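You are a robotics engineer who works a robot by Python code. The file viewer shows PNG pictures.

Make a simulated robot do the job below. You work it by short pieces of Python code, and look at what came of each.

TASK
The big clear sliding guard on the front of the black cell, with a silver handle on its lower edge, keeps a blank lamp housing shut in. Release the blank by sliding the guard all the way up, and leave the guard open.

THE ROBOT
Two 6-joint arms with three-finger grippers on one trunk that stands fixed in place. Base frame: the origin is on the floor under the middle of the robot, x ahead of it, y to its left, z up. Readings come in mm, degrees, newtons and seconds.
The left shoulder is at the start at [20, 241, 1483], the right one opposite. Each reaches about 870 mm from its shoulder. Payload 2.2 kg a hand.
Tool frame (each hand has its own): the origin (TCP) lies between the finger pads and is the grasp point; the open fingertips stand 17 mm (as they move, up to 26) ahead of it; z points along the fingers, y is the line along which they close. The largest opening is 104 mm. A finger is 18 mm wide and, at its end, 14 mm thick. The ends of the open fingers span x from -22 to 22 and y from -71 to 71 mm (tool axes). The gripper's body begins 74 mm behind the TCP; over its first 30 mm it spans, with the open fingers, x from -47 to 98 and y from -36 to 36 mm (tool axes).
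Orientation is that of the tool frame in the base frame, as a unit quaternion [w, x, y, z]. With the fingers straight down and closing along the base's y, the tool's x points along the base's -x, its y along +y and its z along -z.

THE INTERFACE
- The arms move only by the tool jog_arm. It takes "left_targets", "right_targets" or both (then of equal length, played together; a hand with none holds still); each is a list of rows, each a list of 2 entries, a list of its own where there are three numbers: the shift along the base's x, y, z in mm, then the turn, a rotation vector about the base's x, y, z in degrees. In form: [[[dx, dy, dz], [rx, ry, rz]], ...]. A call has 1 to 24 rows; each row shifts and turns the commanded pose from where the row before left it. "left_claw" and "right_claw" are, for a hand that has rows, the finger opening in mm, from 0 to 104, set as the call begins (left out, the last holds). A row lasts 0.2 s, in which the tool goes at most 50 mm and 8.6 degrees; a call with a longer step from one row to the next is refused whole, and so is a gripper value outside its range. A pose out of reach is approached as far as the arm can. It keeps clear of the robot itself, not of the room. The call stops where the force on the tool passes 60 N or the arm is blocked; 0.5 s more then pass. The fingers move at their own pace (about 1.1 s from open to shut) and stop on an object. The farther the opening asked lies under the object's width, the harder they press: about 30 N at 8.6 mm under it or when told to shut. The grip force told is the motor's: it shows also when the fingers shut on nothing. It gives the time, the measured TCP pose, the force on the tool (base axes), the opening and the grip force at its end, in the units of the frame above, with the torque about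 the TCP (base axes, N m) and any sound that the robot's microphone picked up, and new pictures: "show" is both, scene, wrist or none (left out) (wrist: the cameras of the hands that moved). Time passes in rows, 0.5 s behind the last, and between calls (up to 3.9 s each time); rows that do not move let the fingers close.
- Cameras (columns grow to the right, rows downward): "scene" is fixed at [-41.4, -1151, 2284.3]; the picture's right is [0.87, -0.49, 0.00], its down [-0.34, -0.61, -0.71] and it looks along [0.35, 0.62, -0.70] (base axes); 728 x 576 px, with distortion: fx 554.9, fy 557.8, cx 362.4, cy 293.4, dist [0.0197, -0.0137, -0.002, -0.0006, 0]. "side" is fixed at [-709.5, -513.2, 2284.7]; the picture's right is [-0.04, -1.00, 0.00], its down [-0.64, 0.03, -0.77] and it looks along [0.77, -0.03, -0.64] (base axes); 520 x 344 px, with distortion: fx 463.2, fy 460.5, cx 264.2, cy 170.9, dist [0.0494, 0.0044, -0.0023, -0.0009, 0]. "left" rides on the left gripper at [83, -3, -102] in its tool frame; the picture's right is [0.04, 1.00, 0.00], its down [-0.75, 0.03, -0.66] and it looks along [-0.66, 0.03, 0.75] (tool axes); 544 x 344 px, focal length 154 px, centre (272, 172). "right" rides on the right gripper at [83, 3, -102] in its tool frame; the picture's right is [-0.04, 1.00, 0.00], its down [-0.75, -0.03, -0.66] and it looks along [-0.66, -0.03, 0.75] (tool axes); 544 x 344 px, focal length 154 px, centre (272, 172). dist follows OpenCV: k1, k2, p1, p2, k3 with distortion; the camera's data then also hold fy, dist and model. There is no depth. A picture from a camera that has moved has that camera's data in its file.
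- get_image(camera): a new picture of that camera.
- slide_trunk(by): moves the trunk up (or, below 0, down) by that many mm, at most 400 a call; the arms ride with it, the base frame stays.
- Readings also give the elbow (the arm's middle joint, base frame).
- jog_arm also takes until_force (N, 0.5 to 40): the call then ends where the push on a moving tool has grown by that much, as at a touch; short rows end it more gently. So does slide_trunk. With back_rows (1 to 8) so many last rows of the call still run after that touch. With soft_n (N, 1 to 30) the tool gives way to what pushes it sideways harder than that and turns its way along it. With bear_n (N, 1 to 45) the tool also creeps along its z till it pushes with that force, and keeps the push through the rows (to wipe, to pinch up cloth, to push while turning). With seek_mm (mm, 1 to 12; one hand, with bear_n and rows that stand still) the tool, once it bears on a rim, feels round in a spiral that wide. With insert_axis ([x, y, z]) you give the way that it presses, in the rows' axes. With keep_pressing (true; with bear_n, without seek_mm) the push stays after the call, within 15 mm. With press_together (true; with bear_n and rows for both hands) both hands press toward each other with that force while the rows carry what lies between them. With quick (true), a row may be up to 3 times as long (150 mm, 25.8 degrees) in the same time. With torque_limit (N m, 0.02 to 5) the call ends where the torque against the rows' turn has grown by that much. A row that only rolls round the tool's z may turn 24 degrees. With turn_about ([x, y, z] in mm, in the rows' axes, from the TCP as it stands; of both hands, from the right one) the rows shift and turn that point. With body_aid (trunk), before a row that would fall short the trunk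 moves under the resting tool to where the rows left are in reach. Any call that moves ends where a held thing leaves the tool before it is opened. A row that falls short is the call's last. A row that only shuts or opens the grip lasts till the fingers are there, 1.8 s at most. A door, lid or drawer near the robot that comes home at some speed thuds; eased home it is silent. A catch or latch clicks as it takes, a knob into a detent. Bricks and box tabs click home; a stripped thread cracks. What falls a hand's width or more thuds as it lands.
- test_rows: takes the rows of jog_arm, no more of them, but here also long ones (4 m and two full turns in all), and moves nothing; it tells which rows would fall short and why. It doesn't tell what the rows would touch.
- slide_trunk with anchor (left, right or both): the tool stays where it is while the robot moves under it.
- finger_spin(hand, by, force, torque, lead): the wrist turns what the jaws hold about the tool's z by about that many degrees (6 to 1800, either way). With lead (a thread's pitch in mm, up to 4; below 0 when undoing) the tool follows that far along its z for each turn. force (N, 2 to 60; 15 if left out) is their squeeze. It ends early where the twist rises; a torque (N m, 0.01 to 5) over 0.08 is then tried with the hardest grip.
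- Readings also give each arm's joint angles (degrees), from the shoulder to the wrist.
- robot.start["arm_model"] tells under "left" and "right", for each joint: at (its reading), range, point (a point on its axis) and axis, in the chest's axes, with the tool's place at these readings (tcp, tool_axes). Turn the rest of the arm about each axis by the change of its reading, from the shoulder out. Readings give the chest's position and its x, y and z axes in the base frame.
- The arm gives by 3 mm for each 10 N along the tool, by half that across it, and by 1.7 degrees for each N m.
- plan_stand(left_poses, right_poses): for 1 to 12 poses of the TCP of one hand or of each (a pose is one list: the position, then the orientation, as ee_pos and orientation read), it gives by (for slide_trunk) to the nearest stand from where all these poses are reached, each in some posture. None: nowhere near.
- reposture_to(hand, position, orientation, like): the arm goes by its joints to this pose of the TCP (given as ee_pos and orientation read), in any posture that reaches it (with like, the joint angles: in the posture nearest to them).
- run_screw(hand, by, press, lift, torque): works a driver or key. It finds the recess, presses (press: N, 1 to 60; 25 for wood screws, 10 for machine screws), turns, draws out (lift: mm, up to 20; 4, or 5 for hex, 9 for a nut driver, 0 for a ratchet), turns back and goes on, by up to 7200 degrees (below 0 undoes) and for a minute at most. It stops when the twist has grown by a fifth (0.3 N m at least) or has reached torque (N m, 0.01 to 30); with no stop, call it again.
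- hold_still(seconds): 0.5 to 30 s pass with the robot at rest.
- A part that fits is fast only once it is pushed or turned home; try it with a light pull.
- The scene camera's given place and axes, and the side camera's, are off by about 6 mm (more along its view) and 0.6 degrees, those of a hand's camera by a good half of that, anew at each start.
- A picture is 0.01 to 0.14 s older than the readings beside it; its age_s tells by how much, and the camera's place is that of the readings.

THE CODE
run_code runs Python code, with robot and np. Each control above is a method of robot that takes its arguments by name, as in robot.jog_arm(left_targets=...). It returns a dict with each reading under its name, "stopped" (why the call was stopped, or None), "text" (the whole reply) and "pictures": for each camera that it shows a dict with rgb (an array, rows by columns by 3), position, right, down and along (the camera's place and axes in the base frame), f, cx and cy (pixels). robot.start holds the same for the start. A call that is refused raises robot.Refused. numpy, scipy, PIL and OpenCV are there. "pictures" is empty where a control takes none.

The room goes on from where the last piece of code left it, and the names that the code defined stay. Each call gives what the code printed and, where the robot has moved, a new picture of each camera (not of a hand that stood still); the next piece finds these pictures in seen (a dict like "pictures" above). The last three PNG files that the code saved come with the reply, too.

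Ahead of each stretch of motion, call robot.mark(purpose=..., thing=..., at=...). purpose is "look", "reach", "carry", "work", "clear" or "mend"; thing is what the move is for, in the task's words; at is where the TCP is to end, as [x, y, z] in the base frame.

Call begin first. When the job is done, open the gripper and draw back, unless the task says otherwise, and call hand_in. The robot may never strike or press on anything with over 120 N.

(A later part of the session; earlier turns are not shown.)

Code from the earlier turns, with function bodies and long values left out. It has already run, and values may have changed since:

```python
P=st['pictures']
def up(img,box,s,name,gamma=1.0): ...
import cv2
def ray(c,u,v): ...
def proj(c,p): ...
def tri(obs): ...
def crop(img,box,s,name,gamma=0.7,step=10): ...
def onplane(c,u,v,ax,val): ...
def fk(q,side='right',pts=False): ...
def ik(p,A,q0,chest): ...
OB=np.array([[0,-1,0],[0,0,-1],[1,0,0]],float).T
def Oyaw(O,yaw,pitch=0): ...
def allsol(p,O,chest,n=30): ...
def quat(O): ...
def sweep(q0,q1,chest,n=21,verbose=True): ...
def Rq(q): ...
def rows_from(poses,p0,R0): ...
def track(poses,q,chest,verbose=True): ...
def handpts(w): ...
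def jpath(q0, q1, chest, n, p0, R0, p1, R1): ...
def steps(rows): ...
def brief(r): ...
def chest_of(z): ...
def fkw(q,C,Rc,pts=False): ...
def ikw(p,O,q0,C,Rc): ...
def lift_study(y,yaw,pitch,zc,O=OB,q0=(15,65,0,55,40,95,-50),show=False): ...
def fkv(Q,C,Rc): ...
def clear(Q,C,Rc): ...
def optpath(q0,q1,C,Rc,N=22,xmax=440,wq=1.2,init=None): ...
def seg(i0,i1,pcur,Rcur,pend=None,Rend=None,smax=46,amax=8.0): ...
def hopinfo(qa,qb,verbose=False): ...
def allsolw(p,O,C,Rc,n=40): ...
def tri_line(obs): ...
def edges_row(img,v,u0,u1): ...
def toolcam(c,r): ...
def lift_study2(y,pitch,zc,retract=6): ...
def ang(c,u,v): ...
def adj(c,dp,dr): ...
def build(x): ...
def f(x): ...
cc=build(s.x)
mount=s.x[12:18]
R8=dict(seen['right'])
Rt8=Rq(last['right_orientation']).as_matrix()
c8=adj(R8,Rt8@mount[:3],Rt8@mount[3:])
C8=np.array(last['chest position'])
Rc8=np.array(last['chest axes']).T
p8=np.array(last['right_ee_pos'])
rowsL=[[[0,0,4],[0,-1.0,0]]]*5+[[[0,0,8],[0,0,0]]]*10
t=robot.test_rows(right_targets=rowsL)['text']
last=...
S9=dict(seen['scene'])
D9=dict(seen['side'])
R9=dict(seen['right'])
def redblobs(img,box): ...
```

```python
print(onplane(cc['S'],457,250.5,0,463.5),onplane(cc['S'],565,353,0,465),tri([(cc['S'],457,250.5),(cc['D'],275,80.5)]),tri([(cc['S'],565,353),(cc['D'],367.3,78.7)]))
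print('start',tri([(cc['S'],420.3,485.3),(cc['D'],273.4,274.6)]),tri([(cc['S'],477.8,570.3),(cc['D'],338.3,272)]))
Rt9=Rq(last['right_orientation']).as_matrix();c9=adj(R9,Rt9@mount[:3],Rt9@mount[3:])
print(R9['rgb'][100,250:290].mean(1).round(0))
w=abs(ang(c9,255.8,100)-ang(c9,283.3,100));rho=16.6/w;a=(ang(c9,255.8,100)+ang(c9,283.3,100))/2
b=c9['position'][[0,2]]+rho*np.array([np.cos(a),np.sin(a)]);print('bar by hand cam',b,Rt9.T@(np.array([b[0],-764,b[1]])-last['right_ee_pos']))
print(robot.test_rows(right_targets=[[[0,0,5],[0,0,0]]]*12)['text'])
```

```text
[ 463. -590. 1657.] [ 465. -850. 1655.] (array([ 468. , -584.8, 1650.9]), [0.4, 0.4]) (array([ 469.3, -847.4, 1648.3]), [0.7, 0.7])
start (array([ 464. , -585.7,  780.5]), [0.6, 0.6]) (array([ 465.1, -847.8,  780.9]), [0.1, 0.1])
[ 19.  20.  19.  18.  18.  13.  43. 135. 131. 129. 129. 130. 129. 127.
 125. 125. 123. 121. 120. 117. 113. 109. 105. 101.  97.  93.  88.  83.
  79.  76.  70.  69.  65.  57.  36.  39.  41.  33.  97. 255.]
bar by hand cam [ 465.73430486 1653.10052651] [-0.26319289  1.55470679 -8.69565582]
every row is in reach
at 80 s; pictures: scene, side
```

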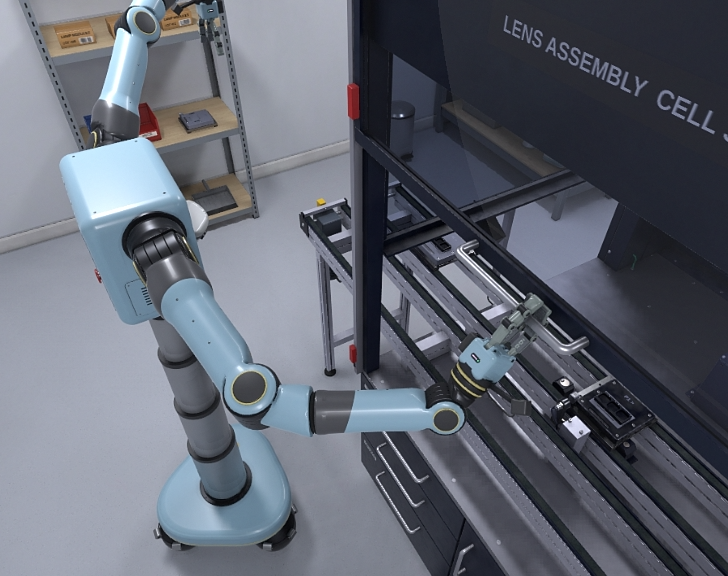

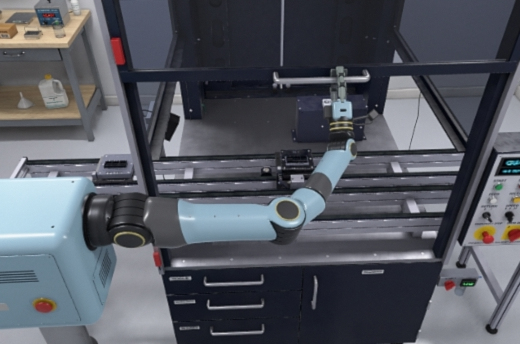

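```python
robot.mark(purpose="work",thing="sliding guard",at=[470,-764,1666])
r=robot.jog_arm(right_targets=[[[0,0,3],[0,0,0]]]*6+[[[0,0,6],[0,0,0]]]*7,until_force=27);print(r['text']);last=r
a=robot.get_image(camera='scene')['pictures']['scene'];b=robot.get_image(camera='side')['pictures']['side']
print(redblobs(a['rgb'],(340,0,370,400)),redblobs(b['rgb'],(100,0,180,290)))
```

```text
time_s: 81.4
left_ee_pos: [440.8, 663.1, 1600.0]
left_orientation: [-0.001, 0.0, 1.0, 0.002]
left_ft_force: [0.0, 0.2, -0.3]
left_ft_torque: [-0.02, 0.0, 0.0]
left_width: 104.1
left_grip_force: 0.1
left_joint angles: [-35.4, 136.7, 0.0, 34.8, -34.6, 98.9, 145.3]
left_elbow: [191.0, 476.2, 1737.4]
right_ee_pos: [471.2, -763.1, 1661.9]
right_orientation: [-0.659, 0.253, -0.256, 0.66]
right_ft_force: [17.2, -6.0, -4.8]
right_ft_torque: [-0.07, -0.23, 0.07]
right_width: 3.6
right_grip_force: 27.8
right_joint angles: [10.9, 78.9, 0.0, 59.8, -130.2, -50.8, 129.4]
right_elbow: [61.2, -577.4, 1491.6]
right joints allow a turn about the tool's z of: [40.0, -300.0]
trunk travel left (down, up): [-744.0, -2.0]
chest position: [7.1, -2.1, 1552.2]
chest axes: [[1.0, -0.0003, -0.0035], [0.0003, 1.0, 0.0015], [0.0035, -0.0015, 1.0]]
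stopped in row 6 (right hand): the force on the tool changed by as much as was asked; the commanded pose now lies on the row's line, as far along as the tool got
[(array([352.83, 100.59]), np.int32(382)), (array([352.5, 353. ]), np.int32(92))] [(array([117.43,  50.57]), np.int32(279)), (array([156.76, 258.45]), np.int32(84))]
at 81 s; pictures: scene, side
```

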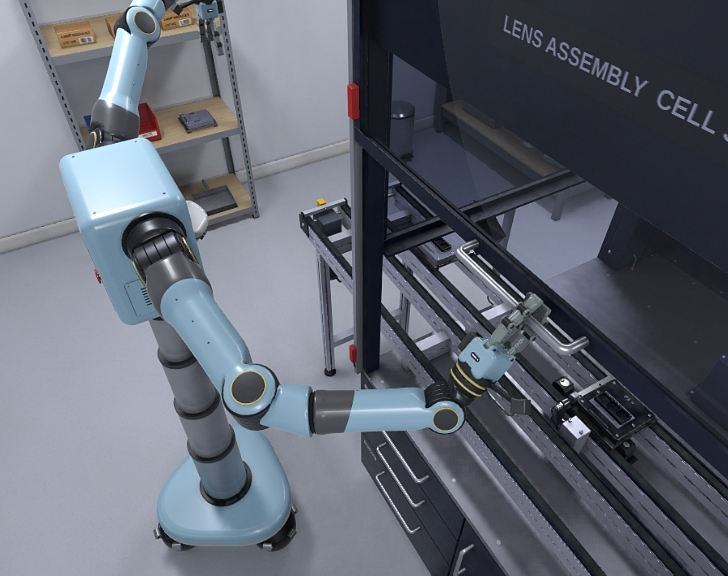

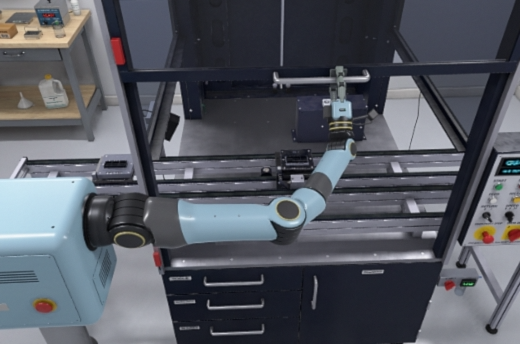

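```python
W=np.array([[0,0,0],[-3,-4,-13],[-12,-15,-26],[-26,-28,-44],[-42,-35,-76],[-58,-38,-116],[-72,-38,-156],[-78,-38,-175]],float)
rowsR=[[[float(v) for v in d],[0,0,0]] for d in np.diff(W,axis=0)]
q=np.array(last['right_joint angles'])
for w in W:
    q,e=ikw(np.array([461.5,-764,1663])+w,Oyaw(OB,0,-48),q,*chest_of(1551));print(w,q.round(0),round(e,1))
t=robot.test_rows(right_targets=rowsR)['text'];print(t)
if t.startswith('every row'):
    robot.mark(purpose="clear",thing="silver handle of the sliding guard",at=[384,-802,1488])
    r=robot.jog_arm(right_targets=[[[0,0,0],[0,0,0]]],right_claw=40,show='scene');brief(r);last=r
    tab=redblobs(r['pictures']['scene']['rgb'],(340,0,370,300));print(tab)
    if r['stopped'] is None and r['right_width']>36 and abs(tab[0][0][1]-100.6)<0.8 and np.linalg.norm(r['right_ft_force'])<8:
        r=robot.jog_arm(right_targets=rowsR);brief(r);last=r
```

```text
[0. 0. 0.] [  10.   79.    0.   59. -130.  -52.  130.] 0.0
[ -3.  -4. -13.] [  10.   78.    0.   58. -131.  -53.  131.] 0.0
[-12. -15. -26.] [  10.   78.    0.   55. -133.  -56.  133.] 0.0
[-26. -28. -44.] [   8.   77.    0.   51. -134.  -60.  135.] 0.0
[-42. -35. -76.] [   4.   76.    0.   49. -132.  -65.  135.] 0.0
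[ -58.  -38. -116.] [   2.   73.    0.   46. -133.  -69.  136.] 0.0
[ -72.  -38. -156.] [   2.   69.    0.   42. -136.  -74.  137.] 0.0
[ -78.  -38. -175.] [   4.   67.    0.   39. -138.  -76.  138.] 0.0
every row is in reach
stopped None
time_s 83.5
right_ee_pos [465.0, -761.1, 1664.6]
right_orientation [-0.66, 0.252, -0.254, 0.661]
right_ft_force [0.3, -0.3, -0.2]
right_ft_torque [0.04, -0.01, -0.03]
right_width 40.3
right_grip_force 0.0
right_joint angles [10.9, 78.9, 0.0, 59.7, -130.2, -50.8, 129.5]
chest position [0.2, -0.4, 1552.5]
trunk travel left (down, up) [-744.0, -3.0]
[(array([352.82, 100.62]), np.int32(382))]
stopped None
time_s 85.4
right_ee_pos [385.1, -800.5, 1493.0]
right_orientation [0.659, -0.254, 0.258, -0.659]
right_ft_force [0.4, 0.1, 0.8]
right_ft_torque [-0.01, 0.05, 0.02]
right_width 40.3
right_grip_force 0.0
right_joint angles [0.6, 68.6, 0.0, 41.9, -135.1, -74.8, 135.9]
chest position [0.2, -0.2, 1552.5]
trunk travel left (down, up) [-744.0, -3.0]
at 85 s; pictures: scene, right, left, side
```

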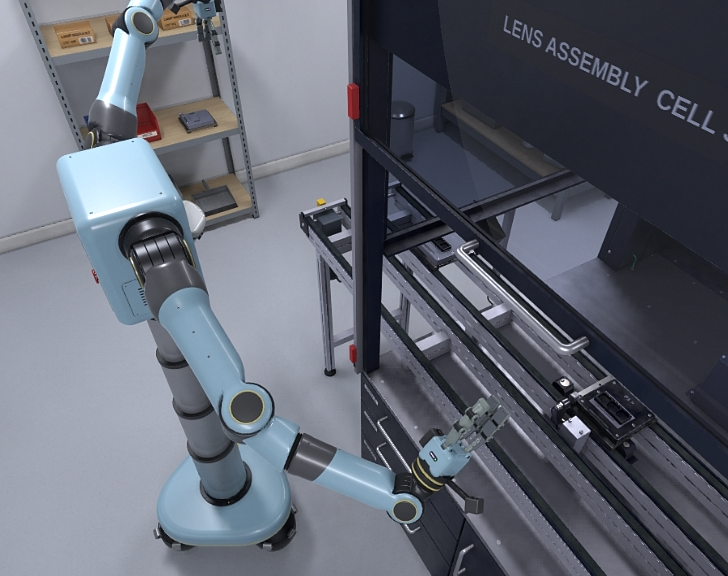

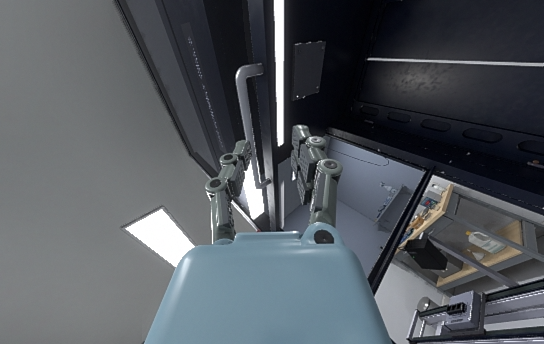

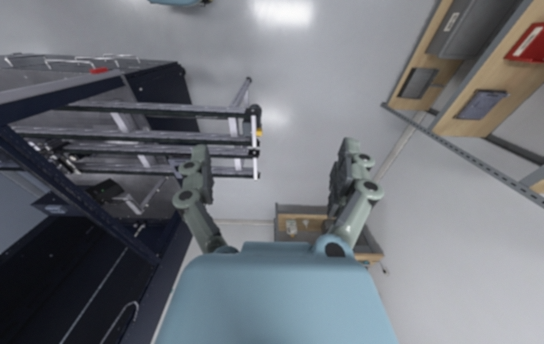

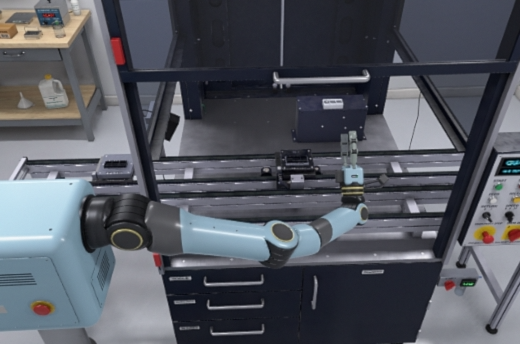

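```python
print(redblobs(seen['scene']['rgb'],(340,0,370,400)),redblobs(seen['side']['rgb'],(100,0,180,290)))
r=robot.hold_still(seconds=3)
a=robot.get_image(camera='scene')['pictures']['scene'];b=robot.get_image(camera='side')['pictures']['side']
print(redblobs(a['rgb'],(340,0,370,400)),redblobs(b['rgb'],(100,0,180,290)))
im=np.hstack([P['scene']['rgb'][330:576,340:728],a['rgb'][330:576,340:728]]);up(im,(0,0,im.shape[1],im.shape[0]),2,'a.png',0.7)
im=np.hstack([P['side']['rgb'][130:344,400:520],b['rgb'][130:344,400:520]]);up(im,(0,0,im.shape[1],im.shape[0]),4,'b.png',0.8)
```

```text
[(array([352.82, 100.62]), np.int32(382)), (array([352.5, 353. ]), np.int32(96))] [(array([117.44,  50.54]), np.int32(280)), (array([156.79, 259.01]), np.int32(77))]
[(array([352.81, 100.57]), np.int32(383)), (array([352.5, 353. ]), np.int32(96))] [(array([117.43,  50.61]), np.int32(279)), (array([156.79, 259.01]), np.int32(77))]
at 88 s; pictures: scene, side, a.png, b.png
```

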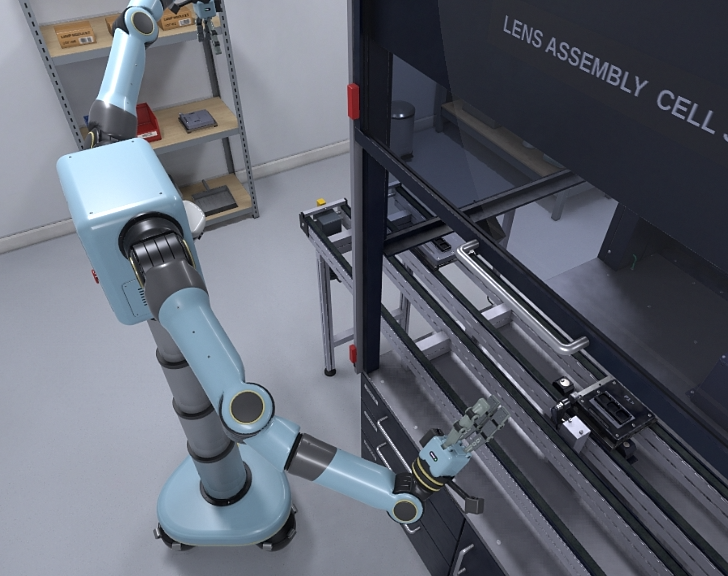

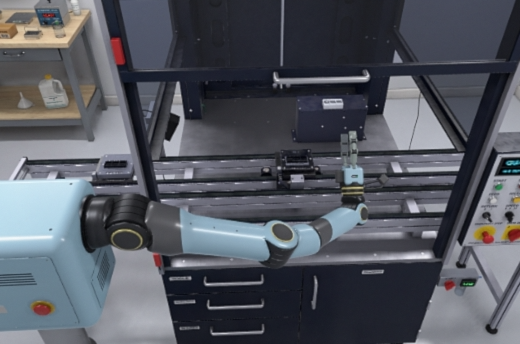

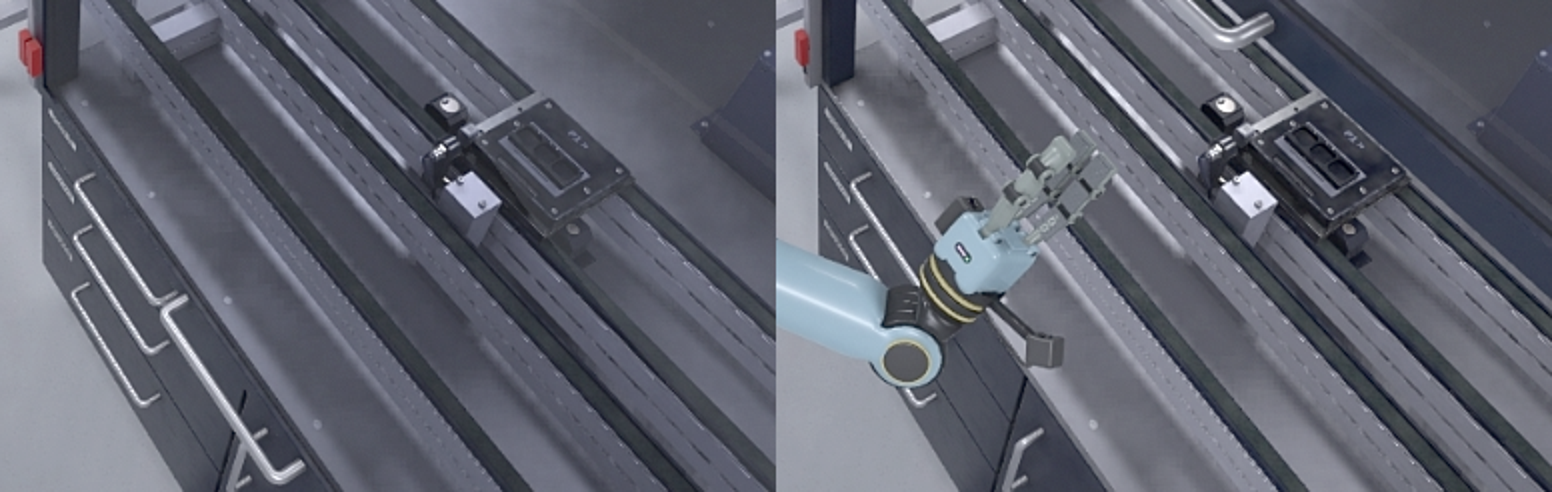

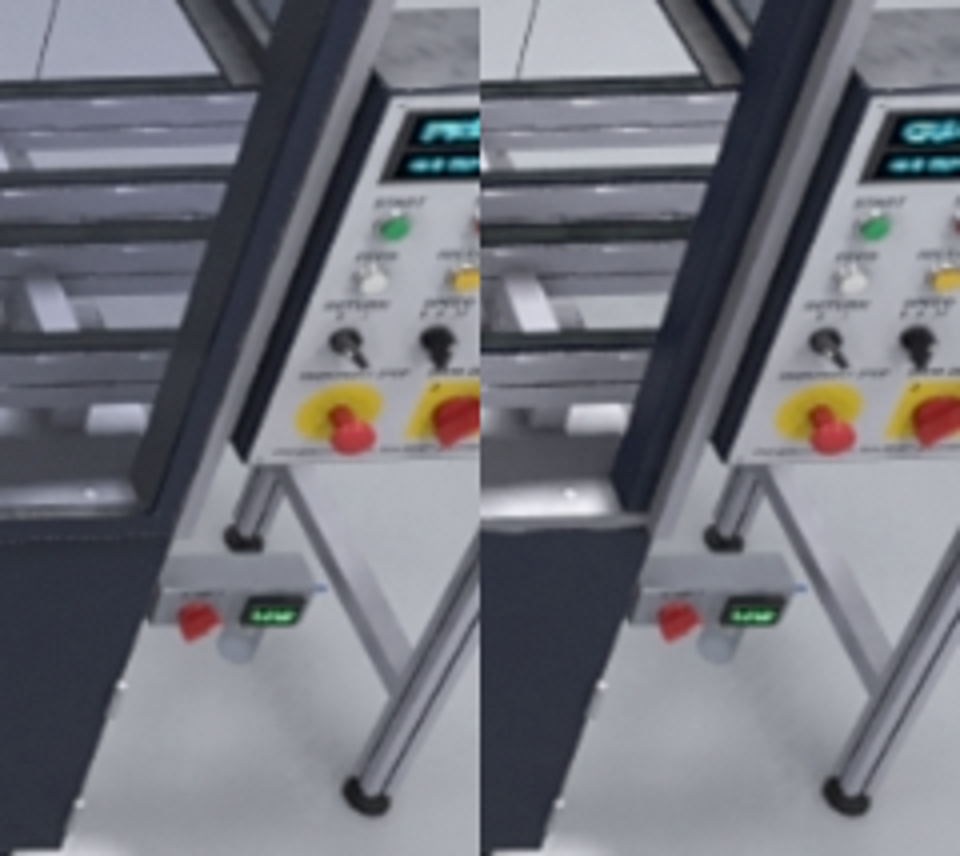

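Request:
hand_in()

```text
Handed in.
```

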